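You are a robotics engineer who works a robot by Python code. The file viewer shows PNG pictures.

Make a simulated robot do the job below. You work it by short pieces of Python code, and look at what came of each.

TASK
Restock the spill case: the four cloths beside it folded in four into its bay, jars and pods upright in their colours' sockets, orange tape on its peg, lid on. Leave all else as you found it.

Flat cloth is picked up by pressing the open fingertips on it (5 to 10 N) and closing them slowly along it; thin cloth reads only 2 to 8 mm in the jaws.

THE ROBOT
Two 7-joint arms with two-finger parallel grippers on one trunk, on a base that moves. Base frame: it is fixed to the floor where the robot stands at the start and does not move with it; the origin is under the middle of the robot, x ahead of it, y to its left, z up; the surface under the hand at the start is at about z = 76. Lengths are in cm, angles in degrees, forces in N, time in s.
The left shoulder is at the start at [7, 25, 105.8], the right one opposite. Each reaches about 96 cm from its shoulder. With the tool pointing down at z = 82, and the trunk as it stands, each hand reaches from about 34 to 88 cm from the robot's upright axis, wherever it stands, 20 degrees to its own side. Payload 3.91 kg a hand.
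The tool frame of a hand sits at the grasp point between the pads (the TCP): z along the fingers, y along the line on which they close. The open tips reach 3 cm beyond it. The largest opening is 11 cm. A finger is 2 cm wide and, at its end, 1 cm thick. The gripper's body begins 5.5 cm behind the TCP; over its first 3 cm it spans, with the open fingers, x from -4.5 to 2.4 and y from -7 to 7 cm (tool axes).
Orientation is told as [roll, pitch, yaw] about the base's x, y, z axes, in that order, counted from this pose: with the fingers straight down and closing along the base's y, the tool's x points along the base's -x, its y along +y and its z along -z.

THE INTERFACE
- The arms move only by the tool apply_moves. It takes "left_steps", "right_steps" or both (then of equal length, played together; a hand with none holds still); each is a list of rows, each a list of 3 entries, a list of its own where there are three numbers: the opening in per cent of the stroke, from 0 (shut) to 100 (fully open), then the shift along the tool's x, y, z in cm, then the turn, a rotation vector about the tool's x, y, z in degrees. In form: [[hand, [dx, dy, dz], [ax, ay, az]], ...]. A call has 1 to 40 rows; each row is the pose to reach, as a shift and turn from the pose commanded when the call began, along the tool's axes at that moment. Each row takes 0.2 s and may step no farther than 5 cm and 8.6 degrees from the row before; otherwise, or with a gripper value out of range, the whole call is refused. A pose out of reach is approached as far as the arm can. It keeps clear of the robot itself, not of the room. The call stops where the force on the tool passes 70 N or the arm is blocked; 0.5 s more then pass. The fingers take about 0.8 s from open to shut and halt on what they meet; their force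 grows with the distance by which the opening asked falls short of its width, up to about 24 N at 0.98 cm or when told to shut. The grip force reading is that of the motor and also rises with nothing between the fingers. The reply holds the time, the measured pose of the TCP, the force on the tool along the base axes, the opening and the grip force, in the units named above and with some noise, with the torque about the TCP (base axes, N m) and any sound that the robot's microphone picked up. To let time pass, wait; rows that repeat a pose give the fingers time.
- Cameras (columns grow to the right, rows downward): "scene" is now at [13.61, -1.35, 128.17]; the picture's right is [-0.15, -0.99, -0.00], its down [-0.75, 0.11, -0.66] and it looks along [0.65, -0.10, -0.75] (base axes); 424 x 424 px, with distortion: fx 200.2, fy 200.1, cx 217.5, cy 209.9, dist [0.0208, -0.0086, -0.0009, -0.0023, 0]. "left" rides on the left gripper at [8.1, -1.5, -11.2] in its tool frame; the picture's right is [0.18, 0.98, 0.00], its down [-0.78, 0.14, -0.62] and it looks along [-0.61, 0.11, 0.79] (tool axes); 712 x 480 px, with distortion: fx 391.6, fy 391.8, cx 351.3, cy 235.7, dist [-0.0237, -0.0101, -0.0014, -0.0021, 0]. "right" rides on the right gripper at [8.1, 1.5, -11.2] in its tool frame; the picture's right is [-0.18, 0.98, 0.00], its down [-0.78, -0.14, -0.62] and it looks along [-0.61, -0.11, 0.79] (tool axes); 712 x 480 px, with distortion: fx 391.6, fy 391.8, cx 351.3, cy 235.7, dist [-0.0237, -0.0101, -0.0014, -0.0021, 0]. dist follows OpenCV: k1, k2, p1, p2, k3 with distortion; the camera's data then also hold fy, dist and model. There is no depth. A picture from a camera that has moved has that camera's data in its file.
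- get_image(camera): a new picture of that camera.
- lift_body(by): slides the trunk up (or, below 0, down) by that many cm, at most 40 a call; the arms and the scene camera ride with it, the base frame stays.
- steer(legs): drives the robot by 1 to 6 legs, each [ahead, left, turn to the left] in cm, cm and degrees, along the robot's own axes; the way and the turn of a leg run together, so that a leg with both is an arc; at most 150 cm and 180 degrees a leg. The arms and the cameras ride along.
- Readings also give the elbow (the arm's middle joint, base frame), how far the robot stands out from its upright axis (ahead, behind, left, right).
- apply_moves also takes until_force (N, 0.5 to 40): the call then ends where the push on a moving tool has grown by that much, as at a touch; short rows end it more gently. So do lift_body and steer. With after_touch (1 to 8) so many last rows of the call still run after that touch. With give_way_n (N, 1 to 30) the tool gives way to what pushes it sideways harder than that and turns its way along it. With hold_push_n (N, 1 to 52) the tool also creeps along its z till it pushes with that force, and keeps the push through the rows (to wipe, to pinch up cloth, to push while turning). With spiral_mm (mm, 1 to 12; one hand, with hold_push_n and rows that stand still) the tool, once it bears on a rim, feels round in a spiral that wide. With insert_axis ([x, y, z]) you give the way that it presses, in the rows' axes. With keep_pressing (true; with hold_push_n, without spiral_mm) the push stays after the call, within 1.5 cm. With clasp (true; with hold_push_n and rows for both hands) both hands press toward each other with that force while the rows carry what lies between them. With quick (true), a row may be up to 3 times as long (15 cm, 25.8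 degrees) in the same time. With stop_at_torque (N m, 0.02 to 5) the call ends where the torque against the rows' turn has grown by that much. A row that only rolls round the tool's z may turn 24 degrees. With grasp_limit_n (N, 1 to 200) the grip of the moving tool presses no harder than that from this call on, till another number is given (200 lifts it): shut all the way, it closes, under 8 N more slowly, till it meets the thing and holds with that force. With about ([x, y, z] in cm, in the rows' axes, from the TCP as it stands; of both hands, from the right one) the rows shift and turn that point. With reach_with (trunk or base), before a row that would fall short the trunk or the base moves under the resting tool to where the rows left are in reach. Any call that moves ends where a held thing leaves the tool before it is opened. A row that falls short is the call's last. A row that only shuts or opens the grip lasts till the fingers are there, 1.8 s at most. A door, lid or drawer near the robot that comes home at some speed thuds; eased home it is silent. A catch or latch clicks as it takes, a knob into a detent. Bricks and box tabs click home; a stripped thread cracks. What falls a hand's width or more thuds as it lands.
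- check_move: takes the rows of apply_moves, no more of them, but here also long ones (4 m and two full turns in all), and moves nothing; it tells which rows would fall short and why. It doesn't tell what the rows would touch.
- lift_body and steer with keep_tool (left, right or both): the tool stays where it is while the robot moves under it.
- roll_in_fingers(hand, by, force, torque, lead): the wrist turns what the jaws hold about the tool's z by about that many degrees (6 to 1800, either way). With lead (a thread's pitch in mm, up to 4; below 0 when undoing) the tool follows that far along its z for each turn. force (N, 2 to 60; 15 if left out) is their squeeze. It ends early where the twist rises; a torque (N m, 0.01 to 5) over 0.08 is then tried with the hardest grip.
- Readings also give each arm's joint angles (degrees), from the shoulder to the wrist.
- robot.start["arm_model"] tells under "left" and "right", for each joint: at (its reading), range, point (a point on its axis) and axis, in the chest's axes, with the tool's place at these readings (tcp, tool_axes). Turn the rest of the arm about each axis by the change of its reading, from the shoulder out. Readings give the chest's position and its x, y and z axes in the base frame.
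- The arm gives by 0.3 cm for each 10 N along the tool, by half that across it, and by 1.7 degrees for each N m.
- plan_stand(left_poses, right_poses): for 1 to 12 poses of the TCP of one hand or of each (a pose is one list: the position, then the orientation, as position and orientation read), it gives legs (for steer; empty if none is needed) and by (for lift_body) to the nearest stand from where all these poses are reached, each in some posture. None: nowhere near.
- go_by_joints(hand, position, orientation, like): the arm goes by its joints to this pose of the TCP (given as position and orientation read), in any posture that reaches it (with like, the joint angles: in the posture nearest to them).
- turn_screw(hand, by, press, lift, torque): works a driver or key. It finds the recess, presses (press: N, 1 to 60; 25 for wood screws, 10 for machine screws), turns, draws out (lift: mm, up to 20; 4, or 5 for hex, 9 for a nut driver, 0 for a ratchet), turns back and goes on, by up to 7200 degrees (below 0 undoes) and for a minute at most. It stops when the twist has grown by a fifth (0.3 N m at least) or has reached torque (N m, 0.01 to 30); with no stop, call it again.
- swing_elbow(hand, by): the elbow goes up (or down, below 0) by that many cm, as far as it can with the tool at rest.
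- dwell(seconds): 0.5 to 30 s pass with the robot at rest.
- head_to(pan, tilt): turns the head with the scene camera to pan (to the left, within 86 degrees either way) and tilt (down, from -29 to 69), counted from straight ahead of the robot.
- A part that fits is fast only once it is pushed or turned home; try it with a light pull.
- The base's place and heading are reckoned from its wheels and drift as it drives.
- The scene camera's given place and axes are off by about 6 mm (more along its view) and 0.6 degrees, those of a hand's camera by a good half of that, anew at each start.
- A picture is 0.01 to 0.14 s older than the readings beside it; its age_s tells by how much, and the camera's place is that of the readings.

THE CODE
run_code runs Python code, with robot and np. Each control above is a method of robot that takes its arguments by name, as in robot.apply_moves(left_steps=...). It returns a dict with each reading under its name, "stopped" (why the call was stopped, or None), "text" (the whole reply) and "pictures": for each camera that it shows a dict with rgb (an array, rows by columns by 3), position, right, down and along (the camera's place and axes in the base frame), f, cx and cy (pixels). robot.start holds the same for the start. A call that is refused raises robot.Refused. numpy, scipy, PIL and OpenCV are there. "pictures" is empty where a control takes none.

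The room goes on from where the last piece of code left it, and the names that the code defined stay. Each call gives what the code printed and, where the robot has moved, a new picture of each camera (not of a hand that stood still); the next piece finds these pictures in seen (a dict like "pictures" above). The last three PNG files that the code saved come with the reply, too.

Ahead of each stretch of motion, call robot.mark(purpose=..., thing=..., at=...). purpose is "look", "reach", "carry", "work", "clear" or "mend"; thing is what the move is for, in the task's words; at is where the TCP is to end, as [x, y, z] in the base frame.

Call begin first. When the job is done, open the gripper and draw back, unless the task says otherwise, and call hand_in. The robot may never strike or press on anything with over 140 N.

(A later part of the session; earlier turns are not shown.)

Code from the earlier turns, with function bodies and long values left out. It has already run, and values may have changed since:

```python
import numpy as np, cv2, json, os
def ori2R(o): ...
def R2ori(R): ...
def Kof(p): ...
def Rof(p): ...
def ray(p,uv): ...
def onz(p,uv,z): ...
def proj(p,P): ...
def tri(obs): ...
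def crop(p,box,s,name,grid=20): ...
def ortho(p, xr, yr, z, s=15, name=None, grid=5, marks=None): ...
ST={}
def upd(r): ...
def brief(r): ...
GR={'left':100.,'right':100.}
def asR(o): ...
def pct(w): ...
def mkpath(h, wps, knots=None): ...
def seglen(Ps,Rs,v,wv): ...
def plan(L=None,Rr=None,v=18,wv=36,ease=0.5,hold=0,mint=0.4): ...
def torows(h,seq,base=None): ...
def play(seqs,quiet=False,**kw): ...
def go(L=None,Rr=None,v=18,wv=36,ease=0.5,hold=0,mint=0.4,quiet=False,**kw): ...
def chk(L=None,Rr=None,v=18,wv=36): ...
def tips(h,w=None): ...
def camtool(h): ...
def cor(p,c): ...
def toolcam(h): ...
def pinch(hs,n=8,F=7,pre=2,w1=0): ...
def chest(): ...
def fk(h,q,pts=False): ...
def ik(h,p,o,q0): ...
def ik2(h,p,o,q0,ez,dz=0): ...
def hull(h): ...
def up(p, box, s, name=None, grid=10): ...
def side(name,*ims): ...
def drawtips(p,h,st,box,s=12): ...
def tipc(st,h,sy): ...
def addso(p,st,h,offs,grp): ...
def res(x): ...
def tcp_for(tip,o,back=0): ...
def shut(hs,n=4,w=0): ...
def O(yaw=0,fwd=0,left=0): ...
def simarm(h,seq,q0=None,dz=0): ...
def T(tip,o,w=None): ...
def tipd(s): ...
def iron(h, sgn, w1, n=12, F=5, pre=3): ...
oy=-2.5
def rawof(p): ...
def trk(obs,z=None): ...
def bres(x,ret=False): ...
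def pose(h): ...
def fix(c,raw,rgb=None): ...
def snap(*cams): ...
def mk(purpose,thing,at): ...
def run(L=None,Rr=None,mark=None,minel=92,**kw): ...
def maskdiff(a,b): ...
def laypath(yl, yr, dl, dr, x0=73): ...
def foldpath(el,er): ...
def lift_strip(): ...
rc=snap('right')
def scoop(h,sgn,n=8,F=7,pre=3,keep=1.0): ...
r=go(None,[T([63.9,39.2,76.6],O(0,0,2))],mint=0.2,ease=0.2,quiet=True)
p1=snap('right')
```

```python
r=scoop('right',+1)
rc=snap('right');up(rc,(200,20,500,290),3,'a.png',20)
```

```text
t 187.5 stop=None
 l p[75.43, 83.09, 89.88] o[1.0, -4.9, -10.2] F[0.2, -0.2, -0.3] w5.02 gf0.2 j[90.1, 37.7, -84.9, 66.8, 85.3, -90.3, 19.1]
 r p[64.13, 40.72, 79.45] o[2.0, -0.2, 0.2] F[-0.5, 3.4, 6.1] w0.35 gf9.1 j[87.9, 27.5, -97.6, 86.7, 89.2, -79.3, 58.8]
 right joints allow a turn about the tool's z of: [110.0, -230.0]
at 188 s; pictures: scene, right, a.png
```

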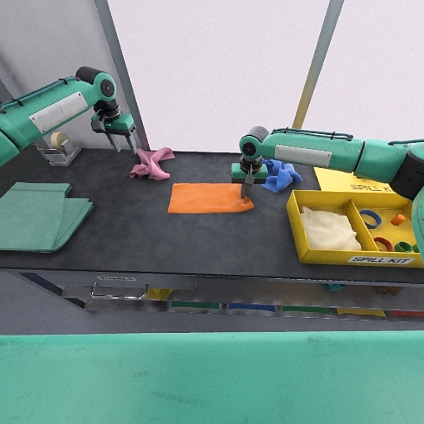

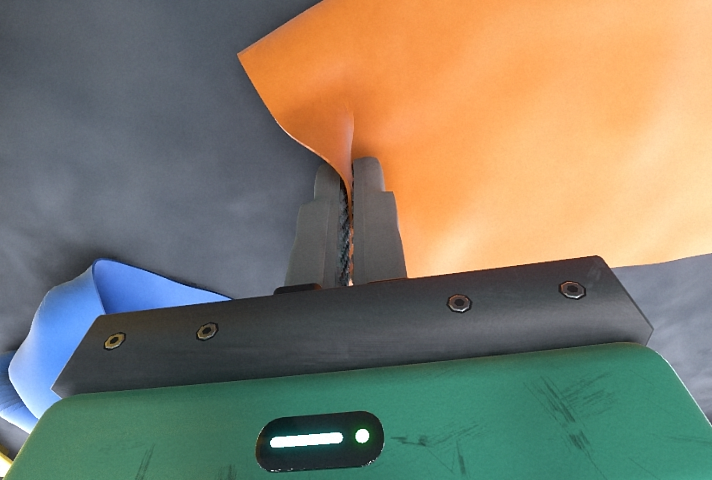

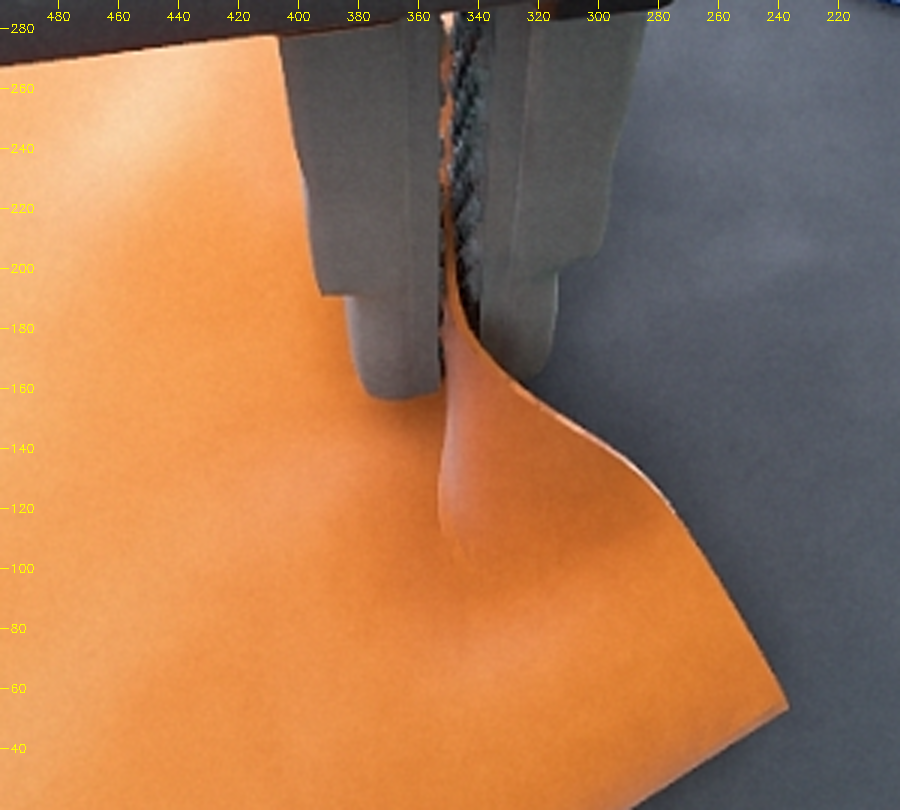

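```python
mk('carry','the orange cloth into the bay',[48.5,12,83])
r=upd(robot.apply_moves(right_steps=[[0,[0,0,-0.1],[0,0,0]],[0,[0,0,-0.25],[0,0,0]],[0,[0,0,-0.4],[0,0,0]]]));brief(r)
if ST['right_grip_force']>15:
    W=lift_strip()
    r=go(None,W[:1],v=10)
sc,rc=snap('scene','right');up(rc,(200,0,500,290),3,'a.png',20);crop(sc,(200,150,290,230),10,'b.png',10)
```

```text
t 188.5 stop=None
 l p[75.44, 82.98, 89.91] o[1.1, -4.8, -10.2] F[0.0, -0.1, 0.1] w5.02 gf0.0 j[90.1, 37.8, -84.9, 66.9, 85.3, -90.3, 19.1]
 r p[64.07, 40.44, 79.5] o[1.8, -0.1, 0.1] F[-0.2, 0.5, 0.4] w0.35 gf9.3 j[88.0, 27.7, -97.6, 86.9, 89.2, -79.6, 58.8]
 right joints allow a turn about the tool's z of: [110.0, -230.0]
at 189 s; pictures: scene, a.png, b.png
```

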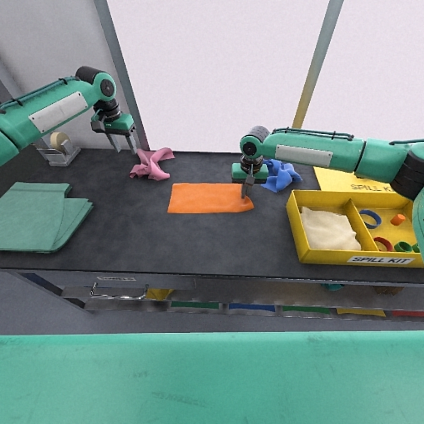

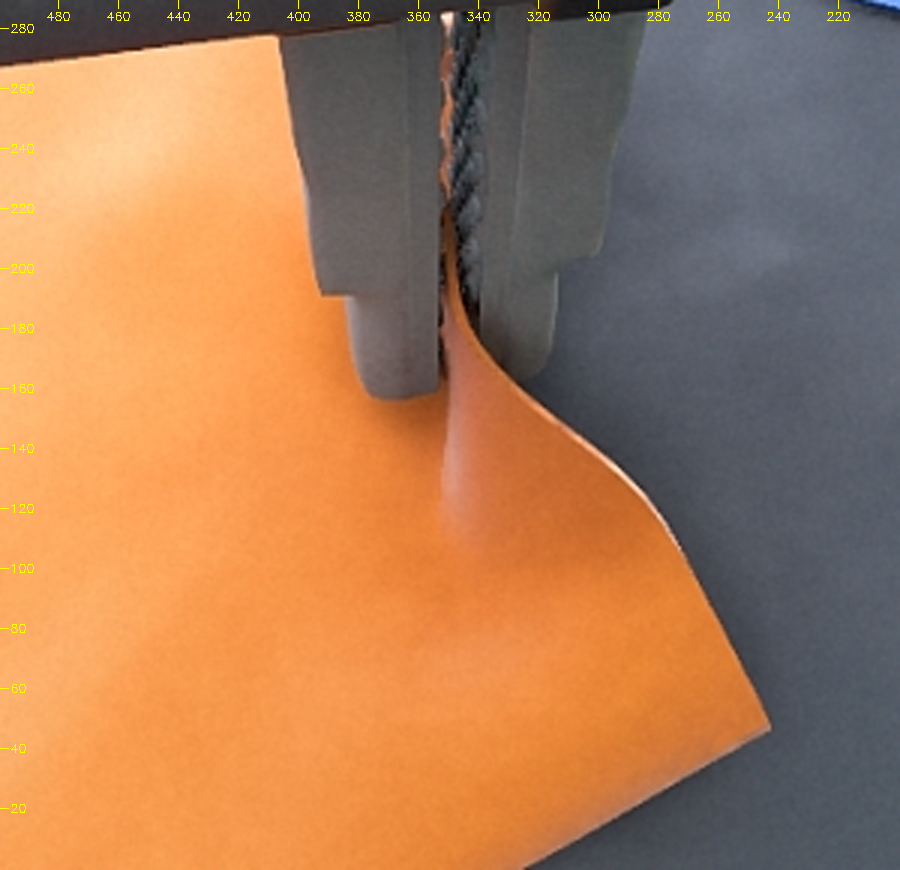

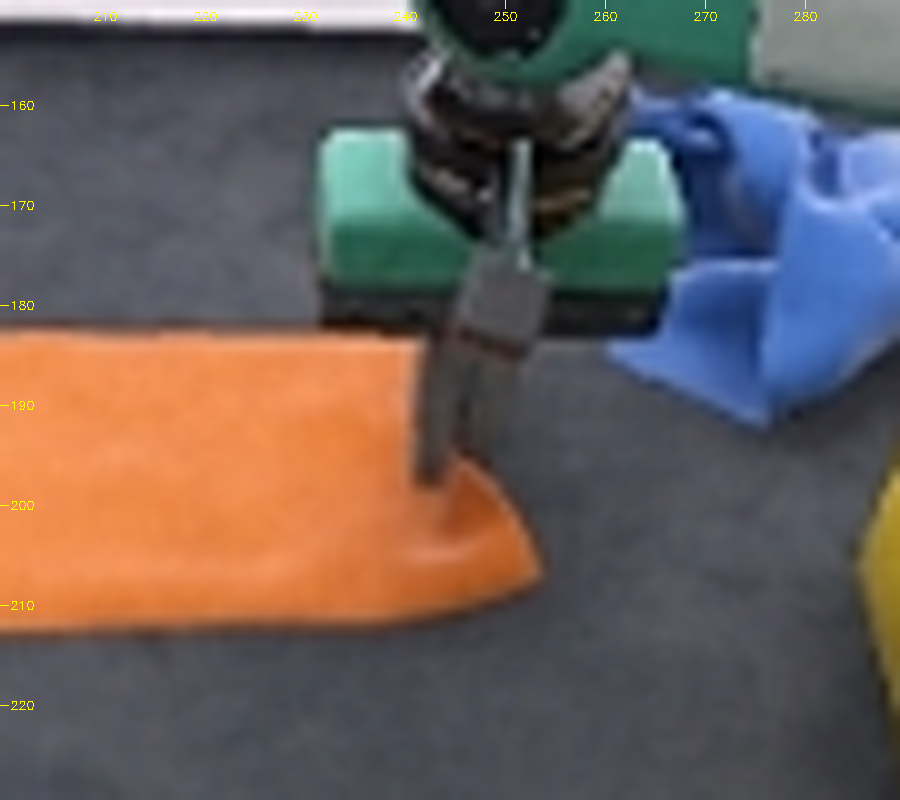

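```python
W=lift_strip()
r=run(None,W,None,v=14,ease=0.7)
sc,rc=snap('scene','right');crop(sc,(190,50,310,220),6,'a.png',10)
```

```text
rows 12 every row is in reach
right end q [101.  37. -74.  92. 117. -84.  61.] min elbow z 104.3
t 192.1 stop=None
 l p[75.45, 82.98, 89.89] o[1.1, -4.8, -10.2] F[0.3, -0.3, -0.4] w5.02 gf0.0 j[90.4, 37.8, -85.2, 66.8, 85.6, -90.3, 19.1]
 r p[59.14, 41.91, 111.11] o[32.0, 0.2, -0.2] F[-0.2, 0.1, -0.2] w0.32 gf9.3 j[101.1, 36.8, -73.0, 92.2, 116.6, -85.1, 61.3]
 right joints allow a turn about the tool's z of: [140.0, -240.0]
at 192 s; pictures: scene, right, a.png
```

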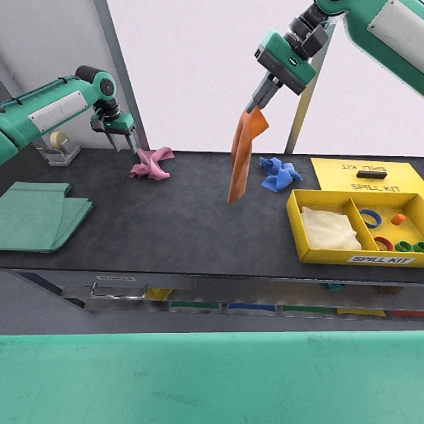

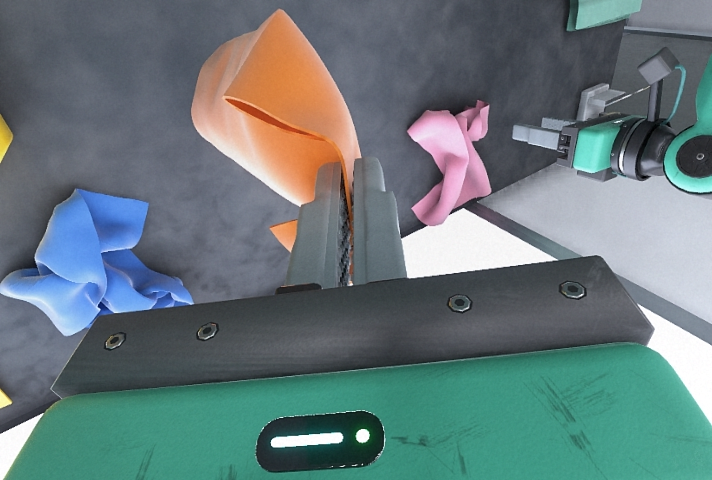

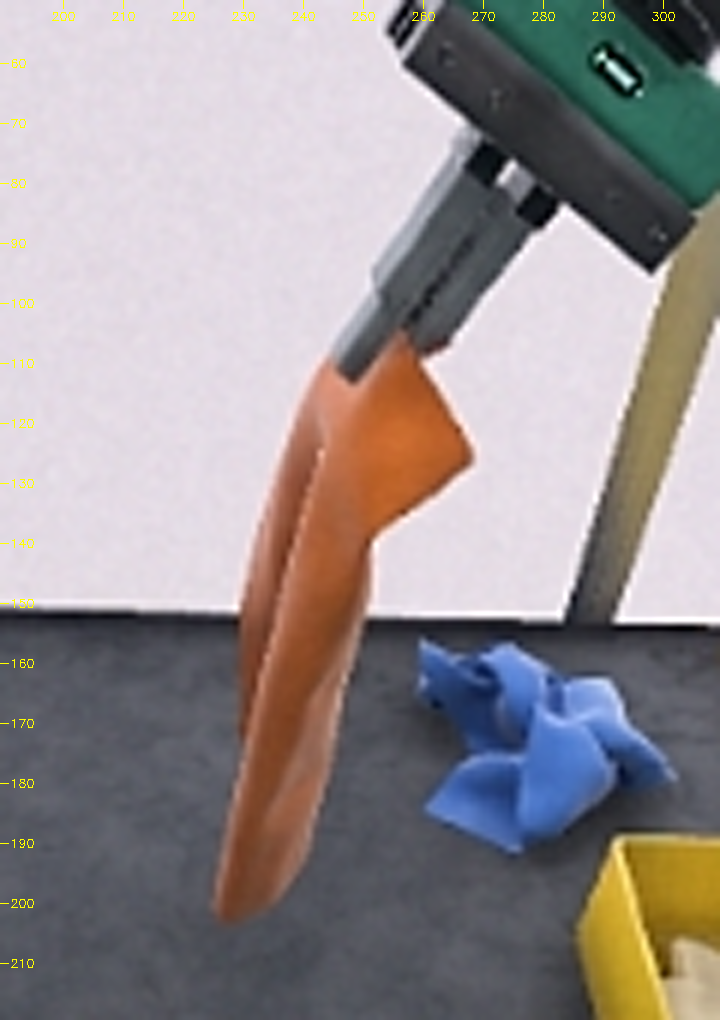

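```python
W1=[T([55,35,113],O(0,0,34)),T([49.3,17,113.3],O(oy,0,34)),T([48.6,11.3,108.5],O(oy,0,32))]
r=run(None,W1,None,v=15,ease=0.9,hold=1)
sc,rc=snap('scene','right');crop(sc,(280,80,424,280),5,'a.png',10)
ortho(rc,(34,64),(2,32),81,s=28,name='b.png',grid=2)
```

```text
rows 13 every row is in reach
right end q [  98.   75.  -67.   97.  127. -104.   38.] min elbow z 108.3
t 199.5 stop=None
 l p[75.46, 82.89, 89.92] o[1.1, -4.8, -10.2] F[0.2, -0.3, -0.4] w5.02 gf0.0 j[90.4, 37.7, -85.2, 66.6, 85.6, -90.3, 19.0]
 r p[48.73, 9.71, 111.2] o[32.1, 1.3, -2.1] F[-0.3, 0.1, -0.1] w0.32 gf9.2 j[97.3, 74.7, -65.3, 97.3, 126.6, -104.3, 38.9]
 right joints allow a turn about the tool's z of: [130.0, -210.0]
at 200 s; pictures: scene, right, a.png, b.png
```

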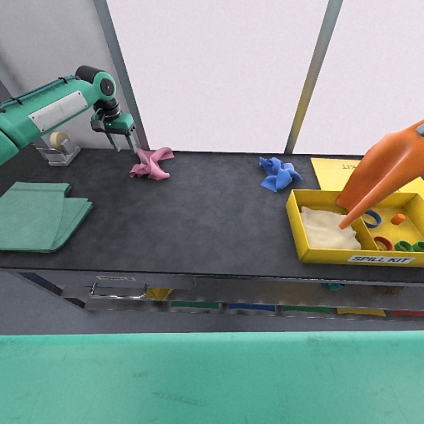

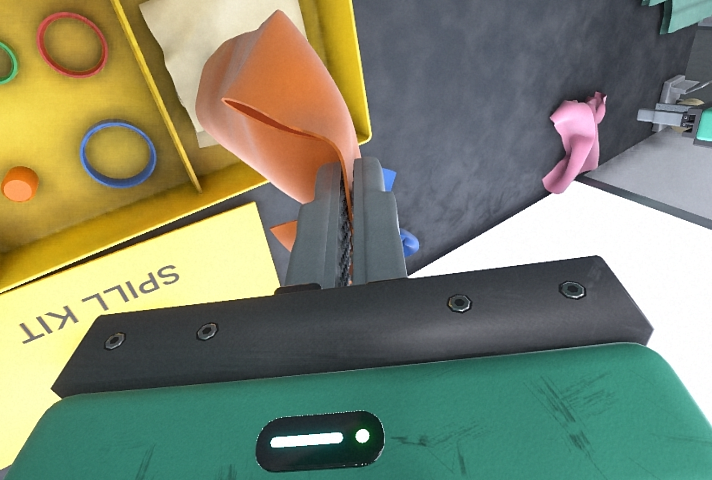

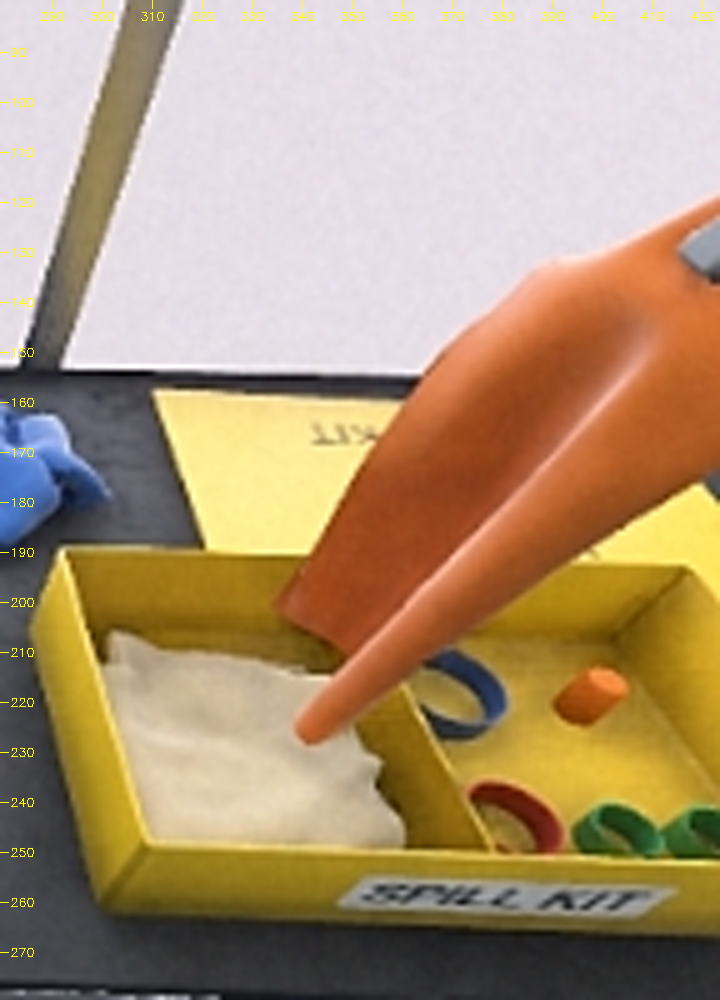

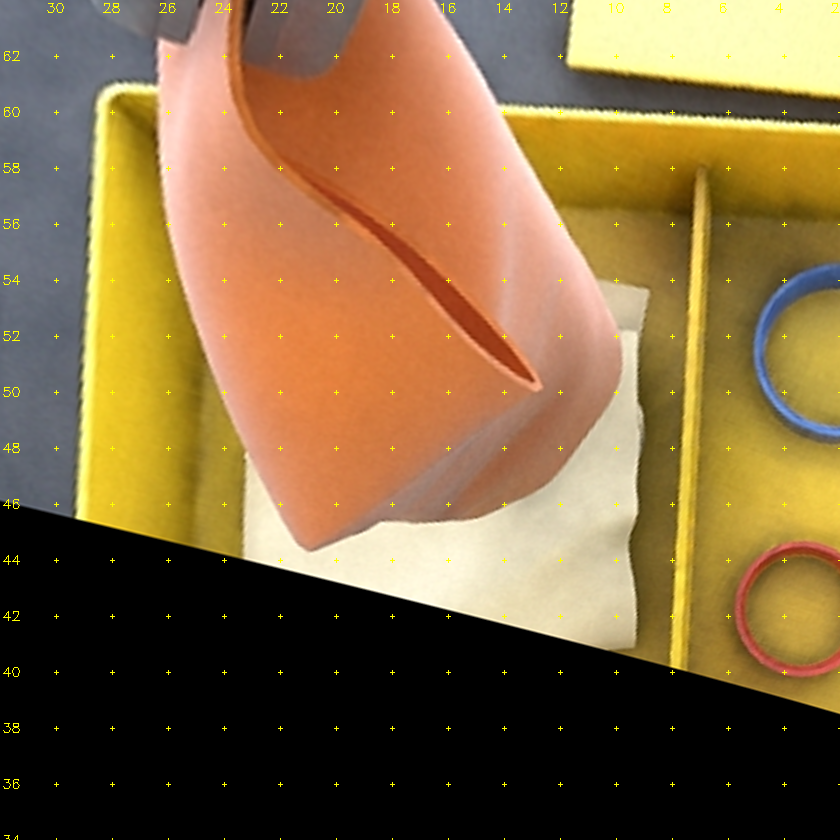

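```python
W2=[T([48.5,11.5,104.8],O(oy,0,28)),T([48.6,15.3,100.5],O(oy,0,22)),T([48.8,21.2,94.6],O(oy,0,15)),T([49.0,26.4,89.5],O(oy,0,10))]
r=go(None,W2,v=10)
sc,rc=snap('scene','right');crop(sc,(280,130,424,280),7,'a.png',10)
ortho(rc,(34,64),(2,32),78.3,s=28,name='b.png',grid=2)
```

```text
t 205.2 stop=None
 l p[75.44, 82.95, 89.92] o[1.1, -4.8, -10.2] F[0.3, -0.2, -0.2] w5.02 gf0.1 j[90.5, 37.7, -85.2, 66.7, 85.6, -90.4, 19.0]
 r p[49.23, 25.8, 92.67] o[10.0, 0.4, -2.4] F[-0.2, 0.2, -0.3] w0.29 gf8.5 j[89.4, 60.8, -79.6, 119.2, 99.6, -90.1, 61.1]
 right joints allow a turn about the tool's z of: [110.0, -230.0]
at 205 s; pictures: scene, right, a.png, b.png
```

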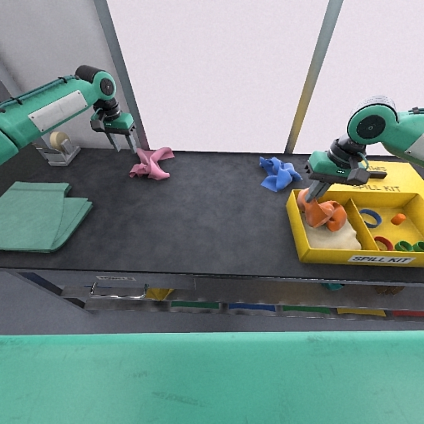

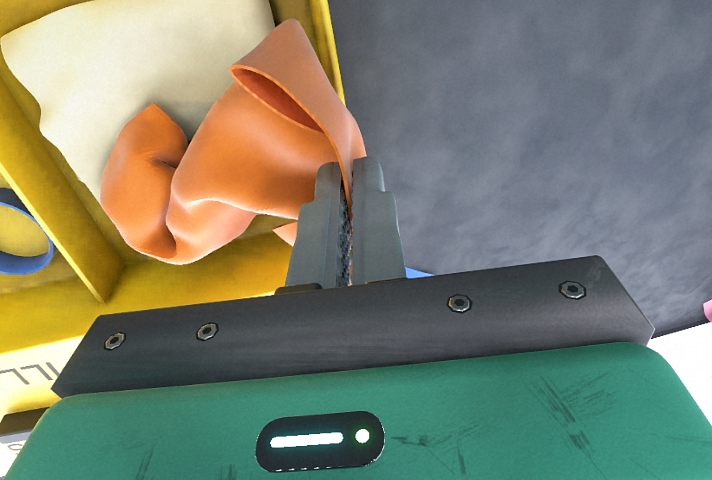

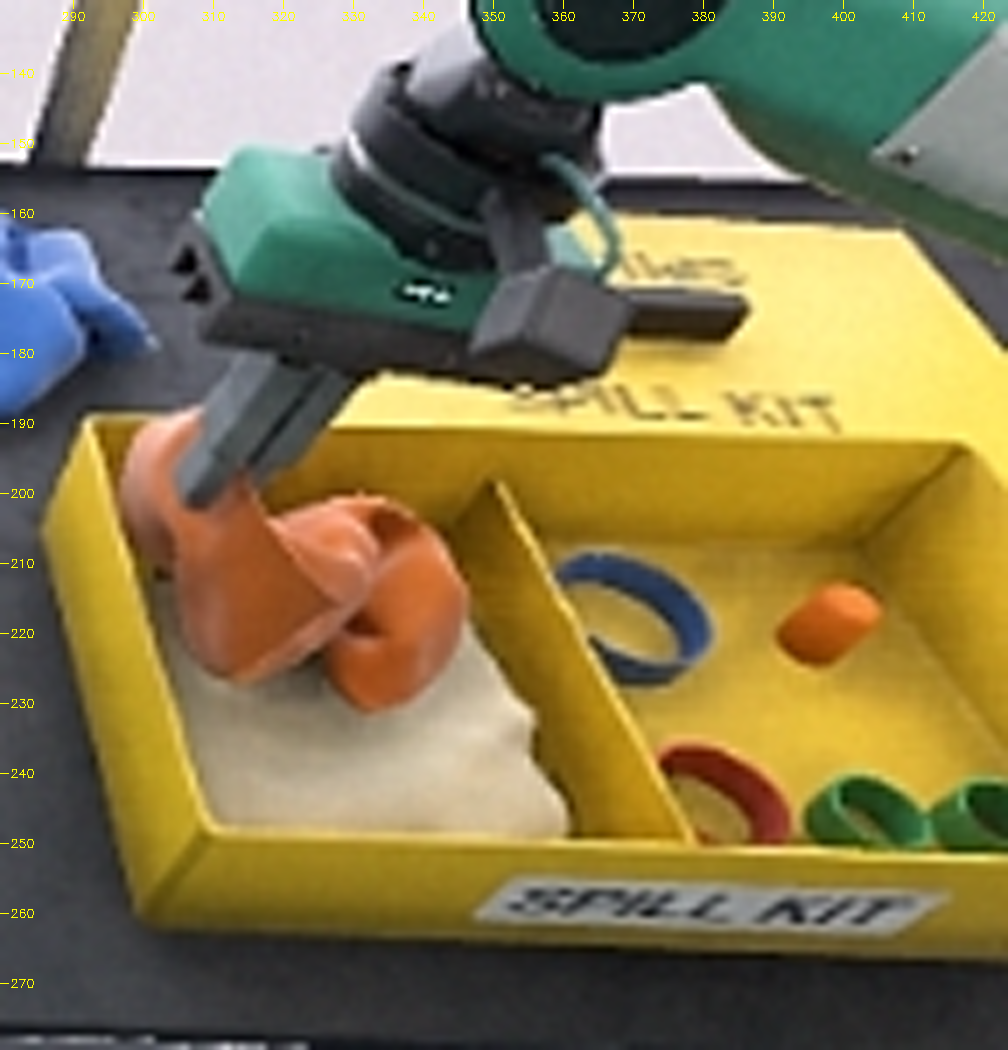

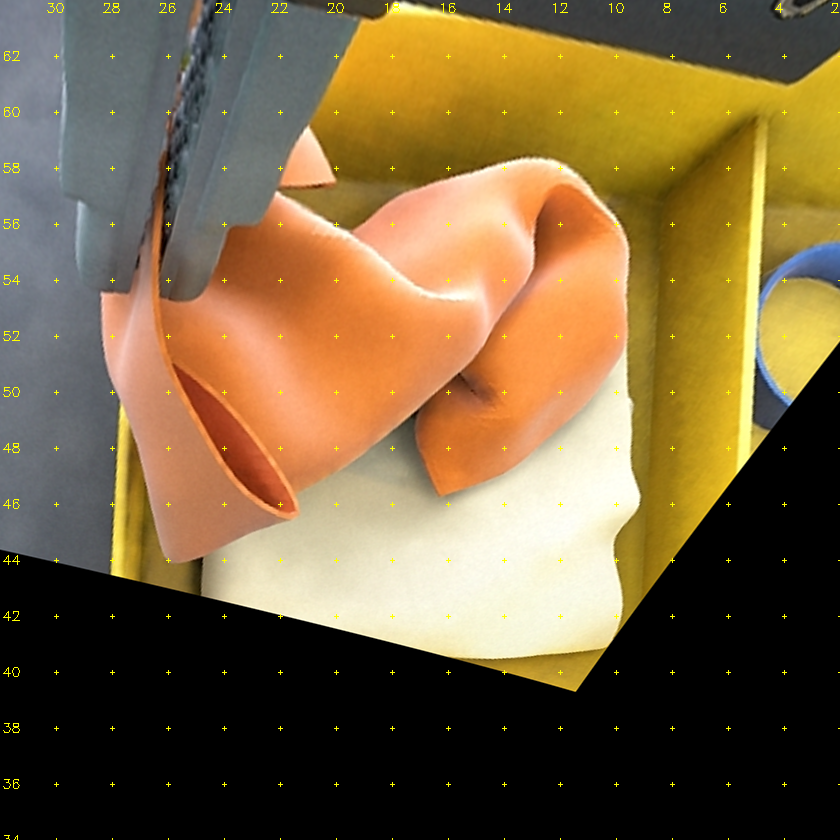

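```python
W=[T([49.5,21,95],O(oy,0,8)),T([49.5,16,103],O(oy,0,6)),T([49.3,14,109],O(oy,0,5))]
s=plan(None,W,v=12);r=chk(None,W);o=simarm('right',s['right']);print(o[-1])
W_=[T([49.5,21,95],O(oy,0,8)),T([49.5,16,103],O(oy,0,6)),T([49.3,14,113],O(oy,0,5))]
s=plan(None,W_,v=12);r=chk(None,W_);o=simarm('right',s['right']);print(o[-1])
```

```text
rows 9 every row is in reach
(array([ 110.07,   64.23,  -76.36,  102.43,  111.13, -115.  ,   47.58]), array([ 24.49,  -8.63, 112.76]), np.float64(1.2809491335957507e-14))
rows 11 every row is in reach
(array([ 122.09,   62.18,  -86.79,   98.22,  115.45, -115.  ,   45.9 ]), array([ 23.94,  -7.89, 116.7 ]), np.float64(2.864289338439558e-14))
at 206 s; pictures: scene
```

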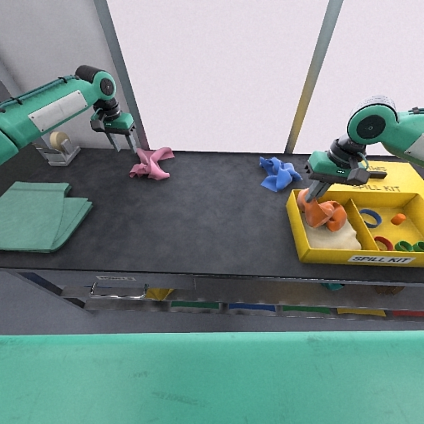

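```python
mk('mend','lift the orange cloth to lay it anew',[49,12,112])
W=[T([49.5,20,94.5],O(oy,0,6)),T([49.5,12.5,101.5],O(oy,0,4)),T([49.0,12,109],O(oy,0,2))]
r=go(None,W,v=11,ease=0.7,hold=2)
sc,rc=snap('scene','right');crop(sc,(280,80,424,280),5,'a.png',10)
ortho(rc,(34,64),(2,32),81,s=28,name='b.png',grid=2)
```

```text
t 209.3 stop=None
 l p[75.45, 82.91, 89.92] o[1.1, -4.8, -10.2] F[0.2, 0.1, -0.4] w5.02 gf0.1 j[90.4, 37.7, -85.2, 66.7, 85.6, -90.3, 19.0]
 r p[49.16, 11.89, 112.25] o[1.9, 0.1, -2.3] F[-0.2, 0.1, -0.6] w0.29 gf8.8 j[119.2, 65.6, -87.0, 102.5, 111.1, -114.3, 44.3]
 right joints allow a turn about the tool's z of: [130.0, -210.0]
at 210 s; pictures: scene, right, a.png, b.png
```

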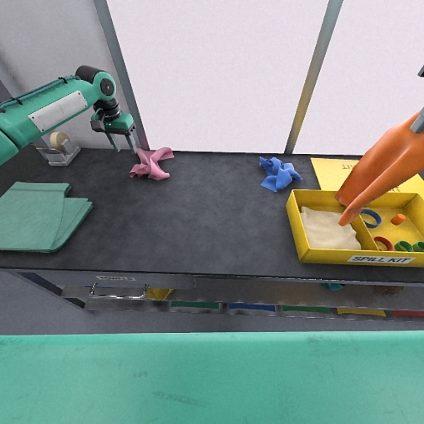

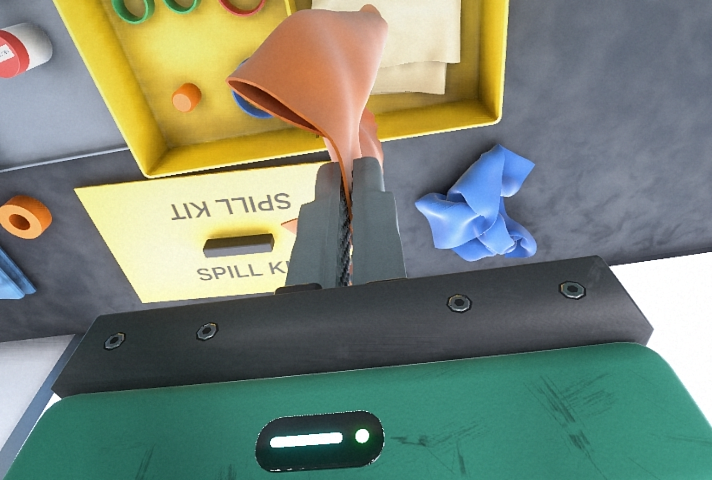

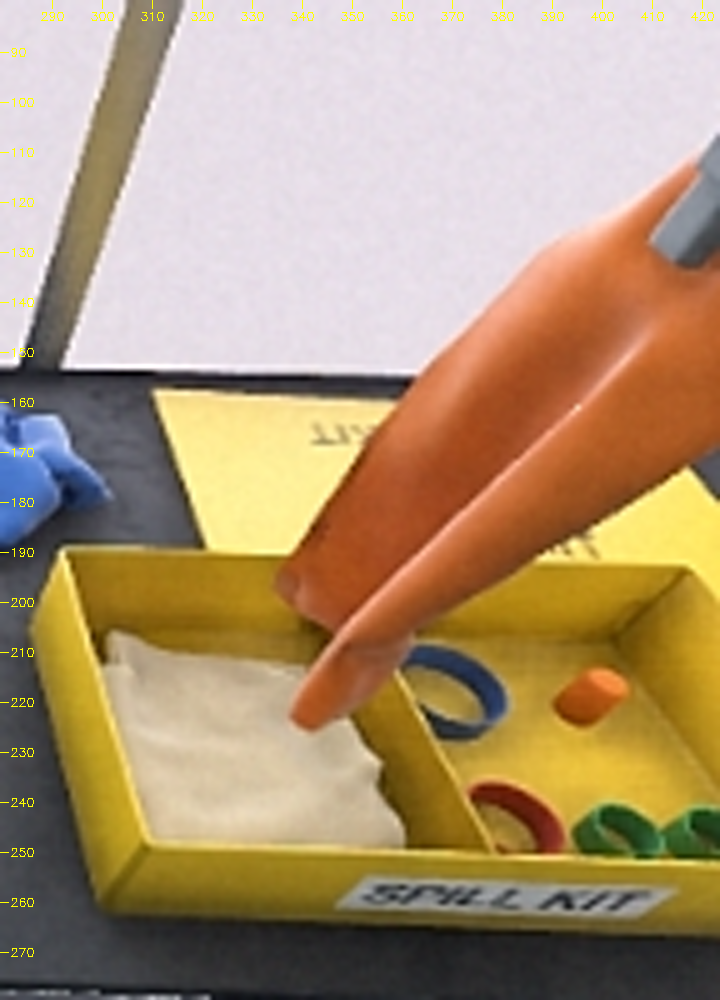

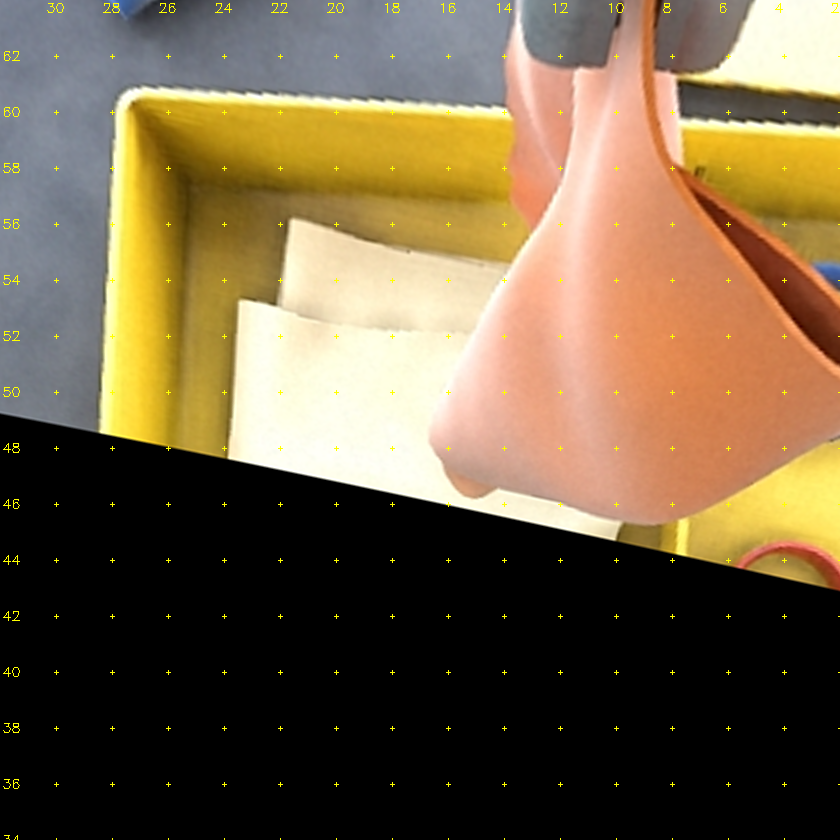

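```python
W=[T([50,20,112.5],O(oy,0,8)),T([52,38,112.5],O(0,0,15)),T([52,46,107],O(0,0,12)),T([52,45,102],O(0,0,10)),T([52,40.5,97],O(0,0,8)),T([52,34.5,91],O(0,0,5))]
r=run(None,W[:3],('mend','lay the orange cloth on the bench to turn its tail',[52,34.5,94]),v=15,ease=0.8)
if r:
    r=go(None,W[3:],v=10)
    sc,rc=snap('scene','right');crop(sc,(190,140,330,270),7,'a.png',10)
    ortho(rc,(36,66),(28,58),76.5,s=28,name='b.png',grid=2)
```

```text
rows 13 every row is in reach
right end q [115.  31. -87. 100. 118. -90.  72.] min elbow z 114.9
t 214.4 stop=None
 l p[75.45, 83.02, 89.9] o[1.1, -4.8, -10.2] F[0.2, -0.1, -0.2] w5.02 gf0.1 j[90.5, 37.7, -85.2, 66.8, 85.6, -90.4, 19.1]
 r p[52.29, 45.45, 110.21] o[12.1, -0.2, -0.5] F[-0.4, 0.1, -0.2] w0.29 gf9.2 j[116.4, 30.8, -88.4, 100.0, 118.5, -88.8, 72.2]
 right joints allow a turn about the tool's z of: [130.0, -250.0]
t 217.4 stop=None
 l p[75.45, 82.99, 89.91] o[1.1, -4.8, -10.2] F[0.1, -0.4, -0.4] w5.02 gf0.1 j[90.4, 37.7, -85.2, 66.8, 85.5, -90.3, 19.1]
 r p[52.17, 34.11, 94.22] o[4.8, -0.1, 0.4] F[0.1, -0.2, 0.1] w0.29 gf8.6 j[106.5, 45.3, -98.5, 113.2, 103.6, -84.0, 65.9]
 right joints allow a turn about the tool's z of: [110.0, -240.0]
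at 217 s; pictures: scene, right, a.png, b.png
```

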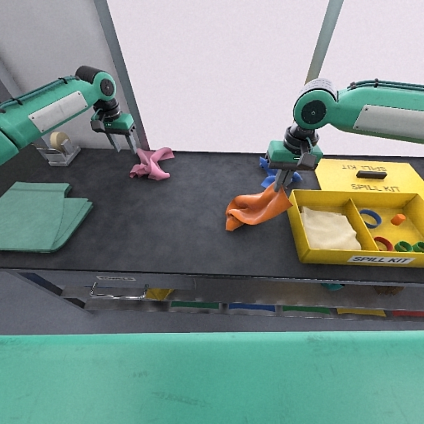

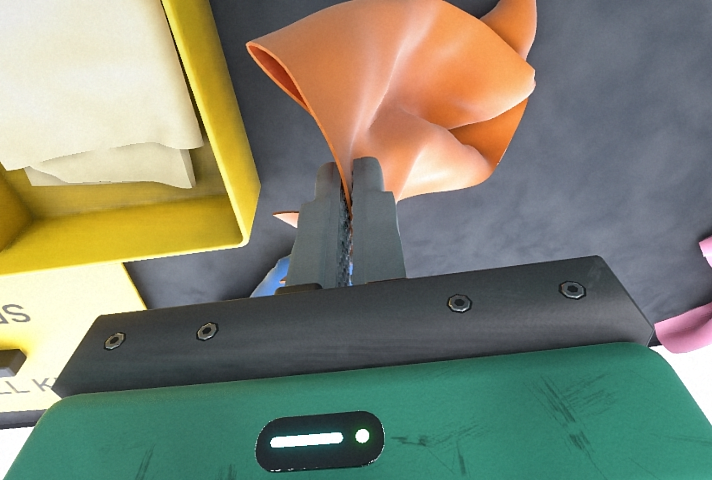

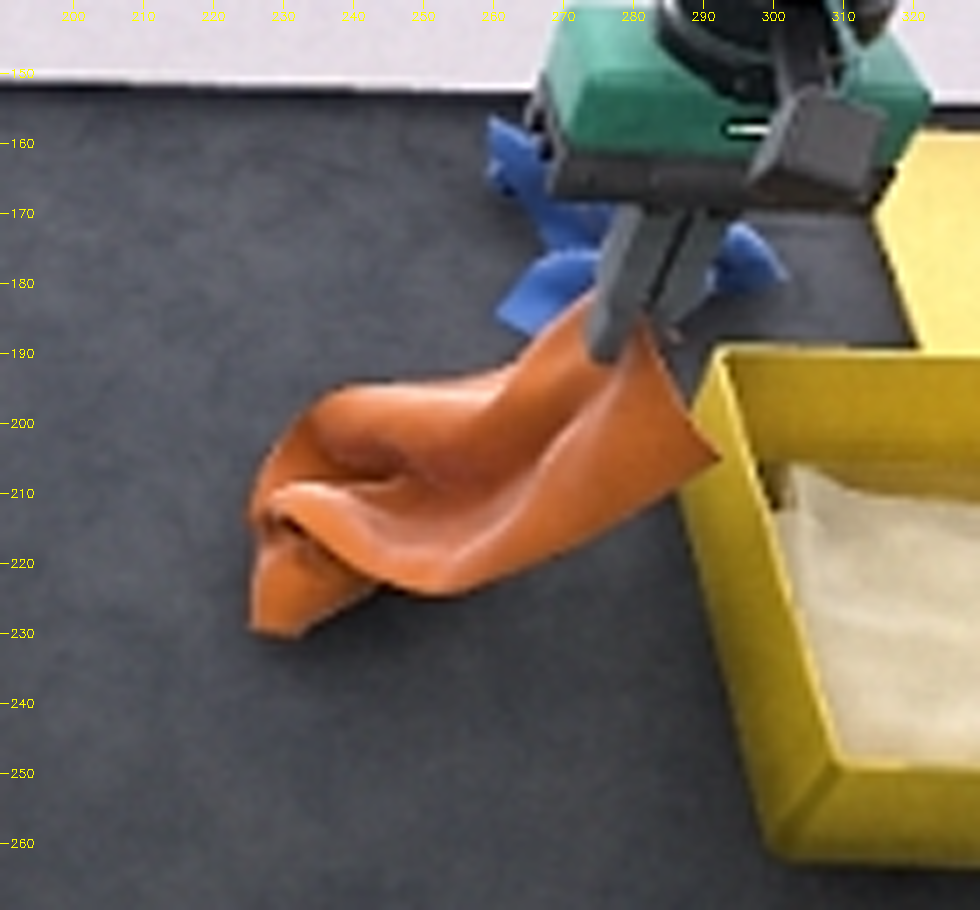

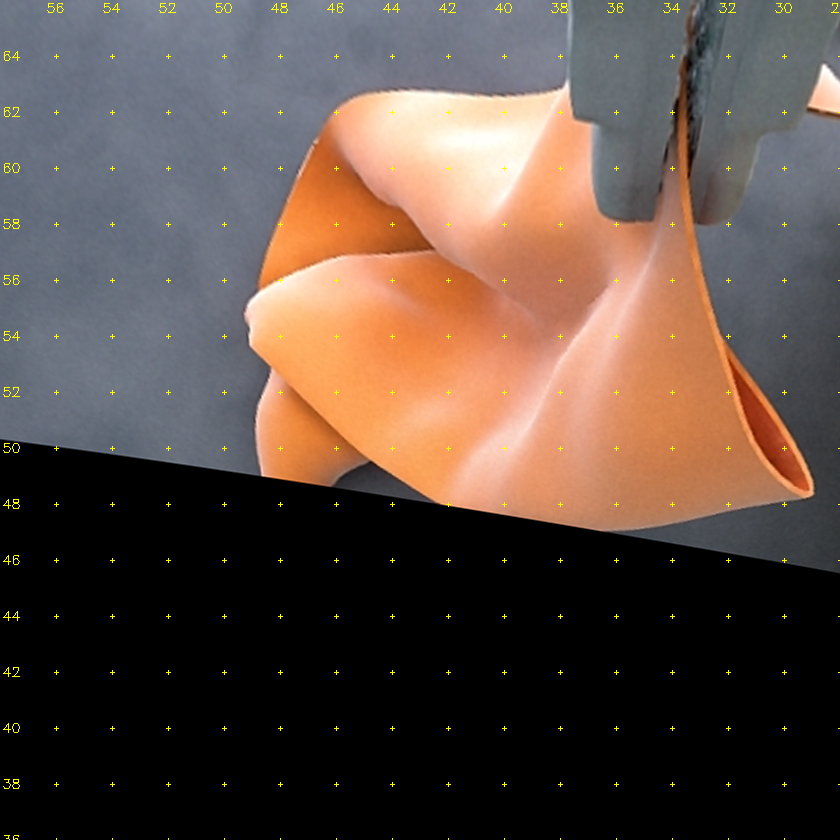

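```python
sc,lc,rc=snap('scene','left','right')
print(ST['right_position'],ST['right_grip_width'],ST['right_grip_force'],GR)
crop(sc,(200,160,310,250),10,'a.png',10)
W=[T([52,45,94],O(0,0,3)),T([52,59,91.5],O(0,0,0)),T([52,69,85.5],O(0,0,0)),T([52,76,81],O(0,0,0))]
s=plan(None,W,v=12);r=chk(None,W);o=simarm('right',s['right']);print(o[-1],min(x[1][2] for x in o))
print(fk('left',ST['left_joint angles'],True)[2])
```

```text
[52.17, 34.11, 94.22] 0.29 8.6 {'left': 45.45454545454545, 'right': 0.0}
rows 16 every row is in reach
(array([  96.24,  -17.46, -102.59,   65.77,  101.53,  -79.31,   81.1 ]), array([ 44.42,  40.3 , 109.49]), np.float64(4.263256414560601e-14)) 109.48710079812949
[[  7.21  69.14 105.82]
 [  7.26  76.7  105.81]
 [ 16.8   83.97 105.86]
 [ 40.29  99.36 106.15]
 [ 51.55  95.29 107.08]
 [ 73.39  82.97 109.17]
 [ 73.89  82.99 103.69]]
at 217 s; pictures: scene, a.png
```

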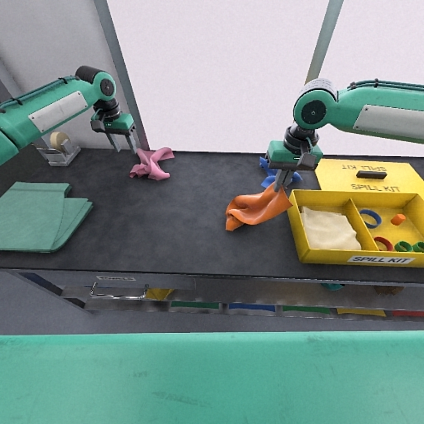

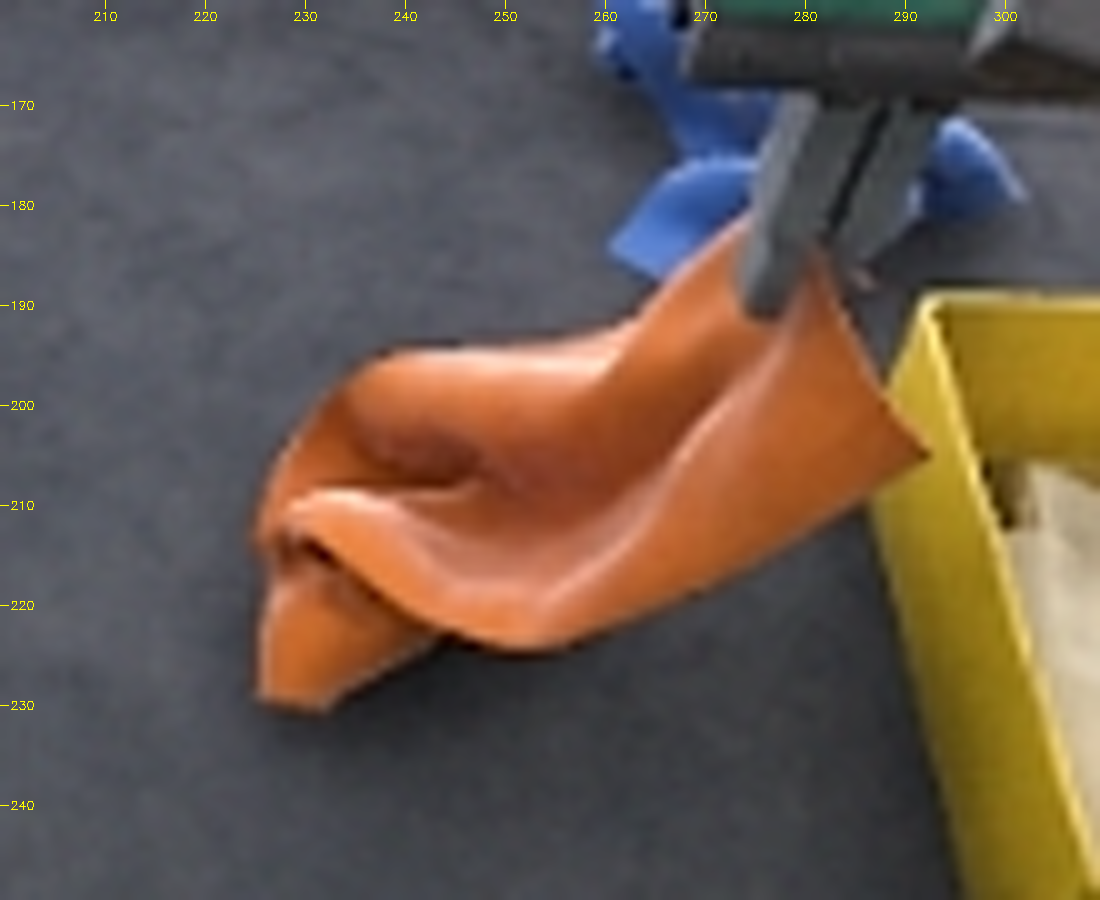

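```python
mk('mend','pull the orange cloth straight',[52,74,84])
W=[T([52,45,94],O(0,0,3)),T([52,59,91.5],O(0,0,0)),T([52,68,85.5],O(0,0,0)),T([52,74,81.5],O(0,0,0))]
r=go(None,W,v=12)
sc,lc,rc=snap('scene','left','right');crop(sc,(120,150,270,260),8,'a.png',10)
ortho(sc,(38,70),(36,82),76.5,s=24,name='b.png',grid=2)
```

```text
t 222.1 stop=None
 l p[75.45, 83.06, 89.89] o[1.0, -4.8, -10.2] F[0.1, 0.0, -0.2] w5.02 gf0.0 j[90.5, 37.7, -85.2, 66.9, 85.5, -90.4, 19.2]
 r p[52.29, 74.1, 84.83] o[0.0, -0.1, -0.3] F[-0.3, -0.5, -0.4] w0.32 gf8.9 j[98.1, -14.3, -102.7, 70.3, 102.2, -78.9, 82.6]
 right joints allow a turn about the tool's z of: [90.0, -250.0]
at 222 s; pictures: scene, right, a.png, b.png
```

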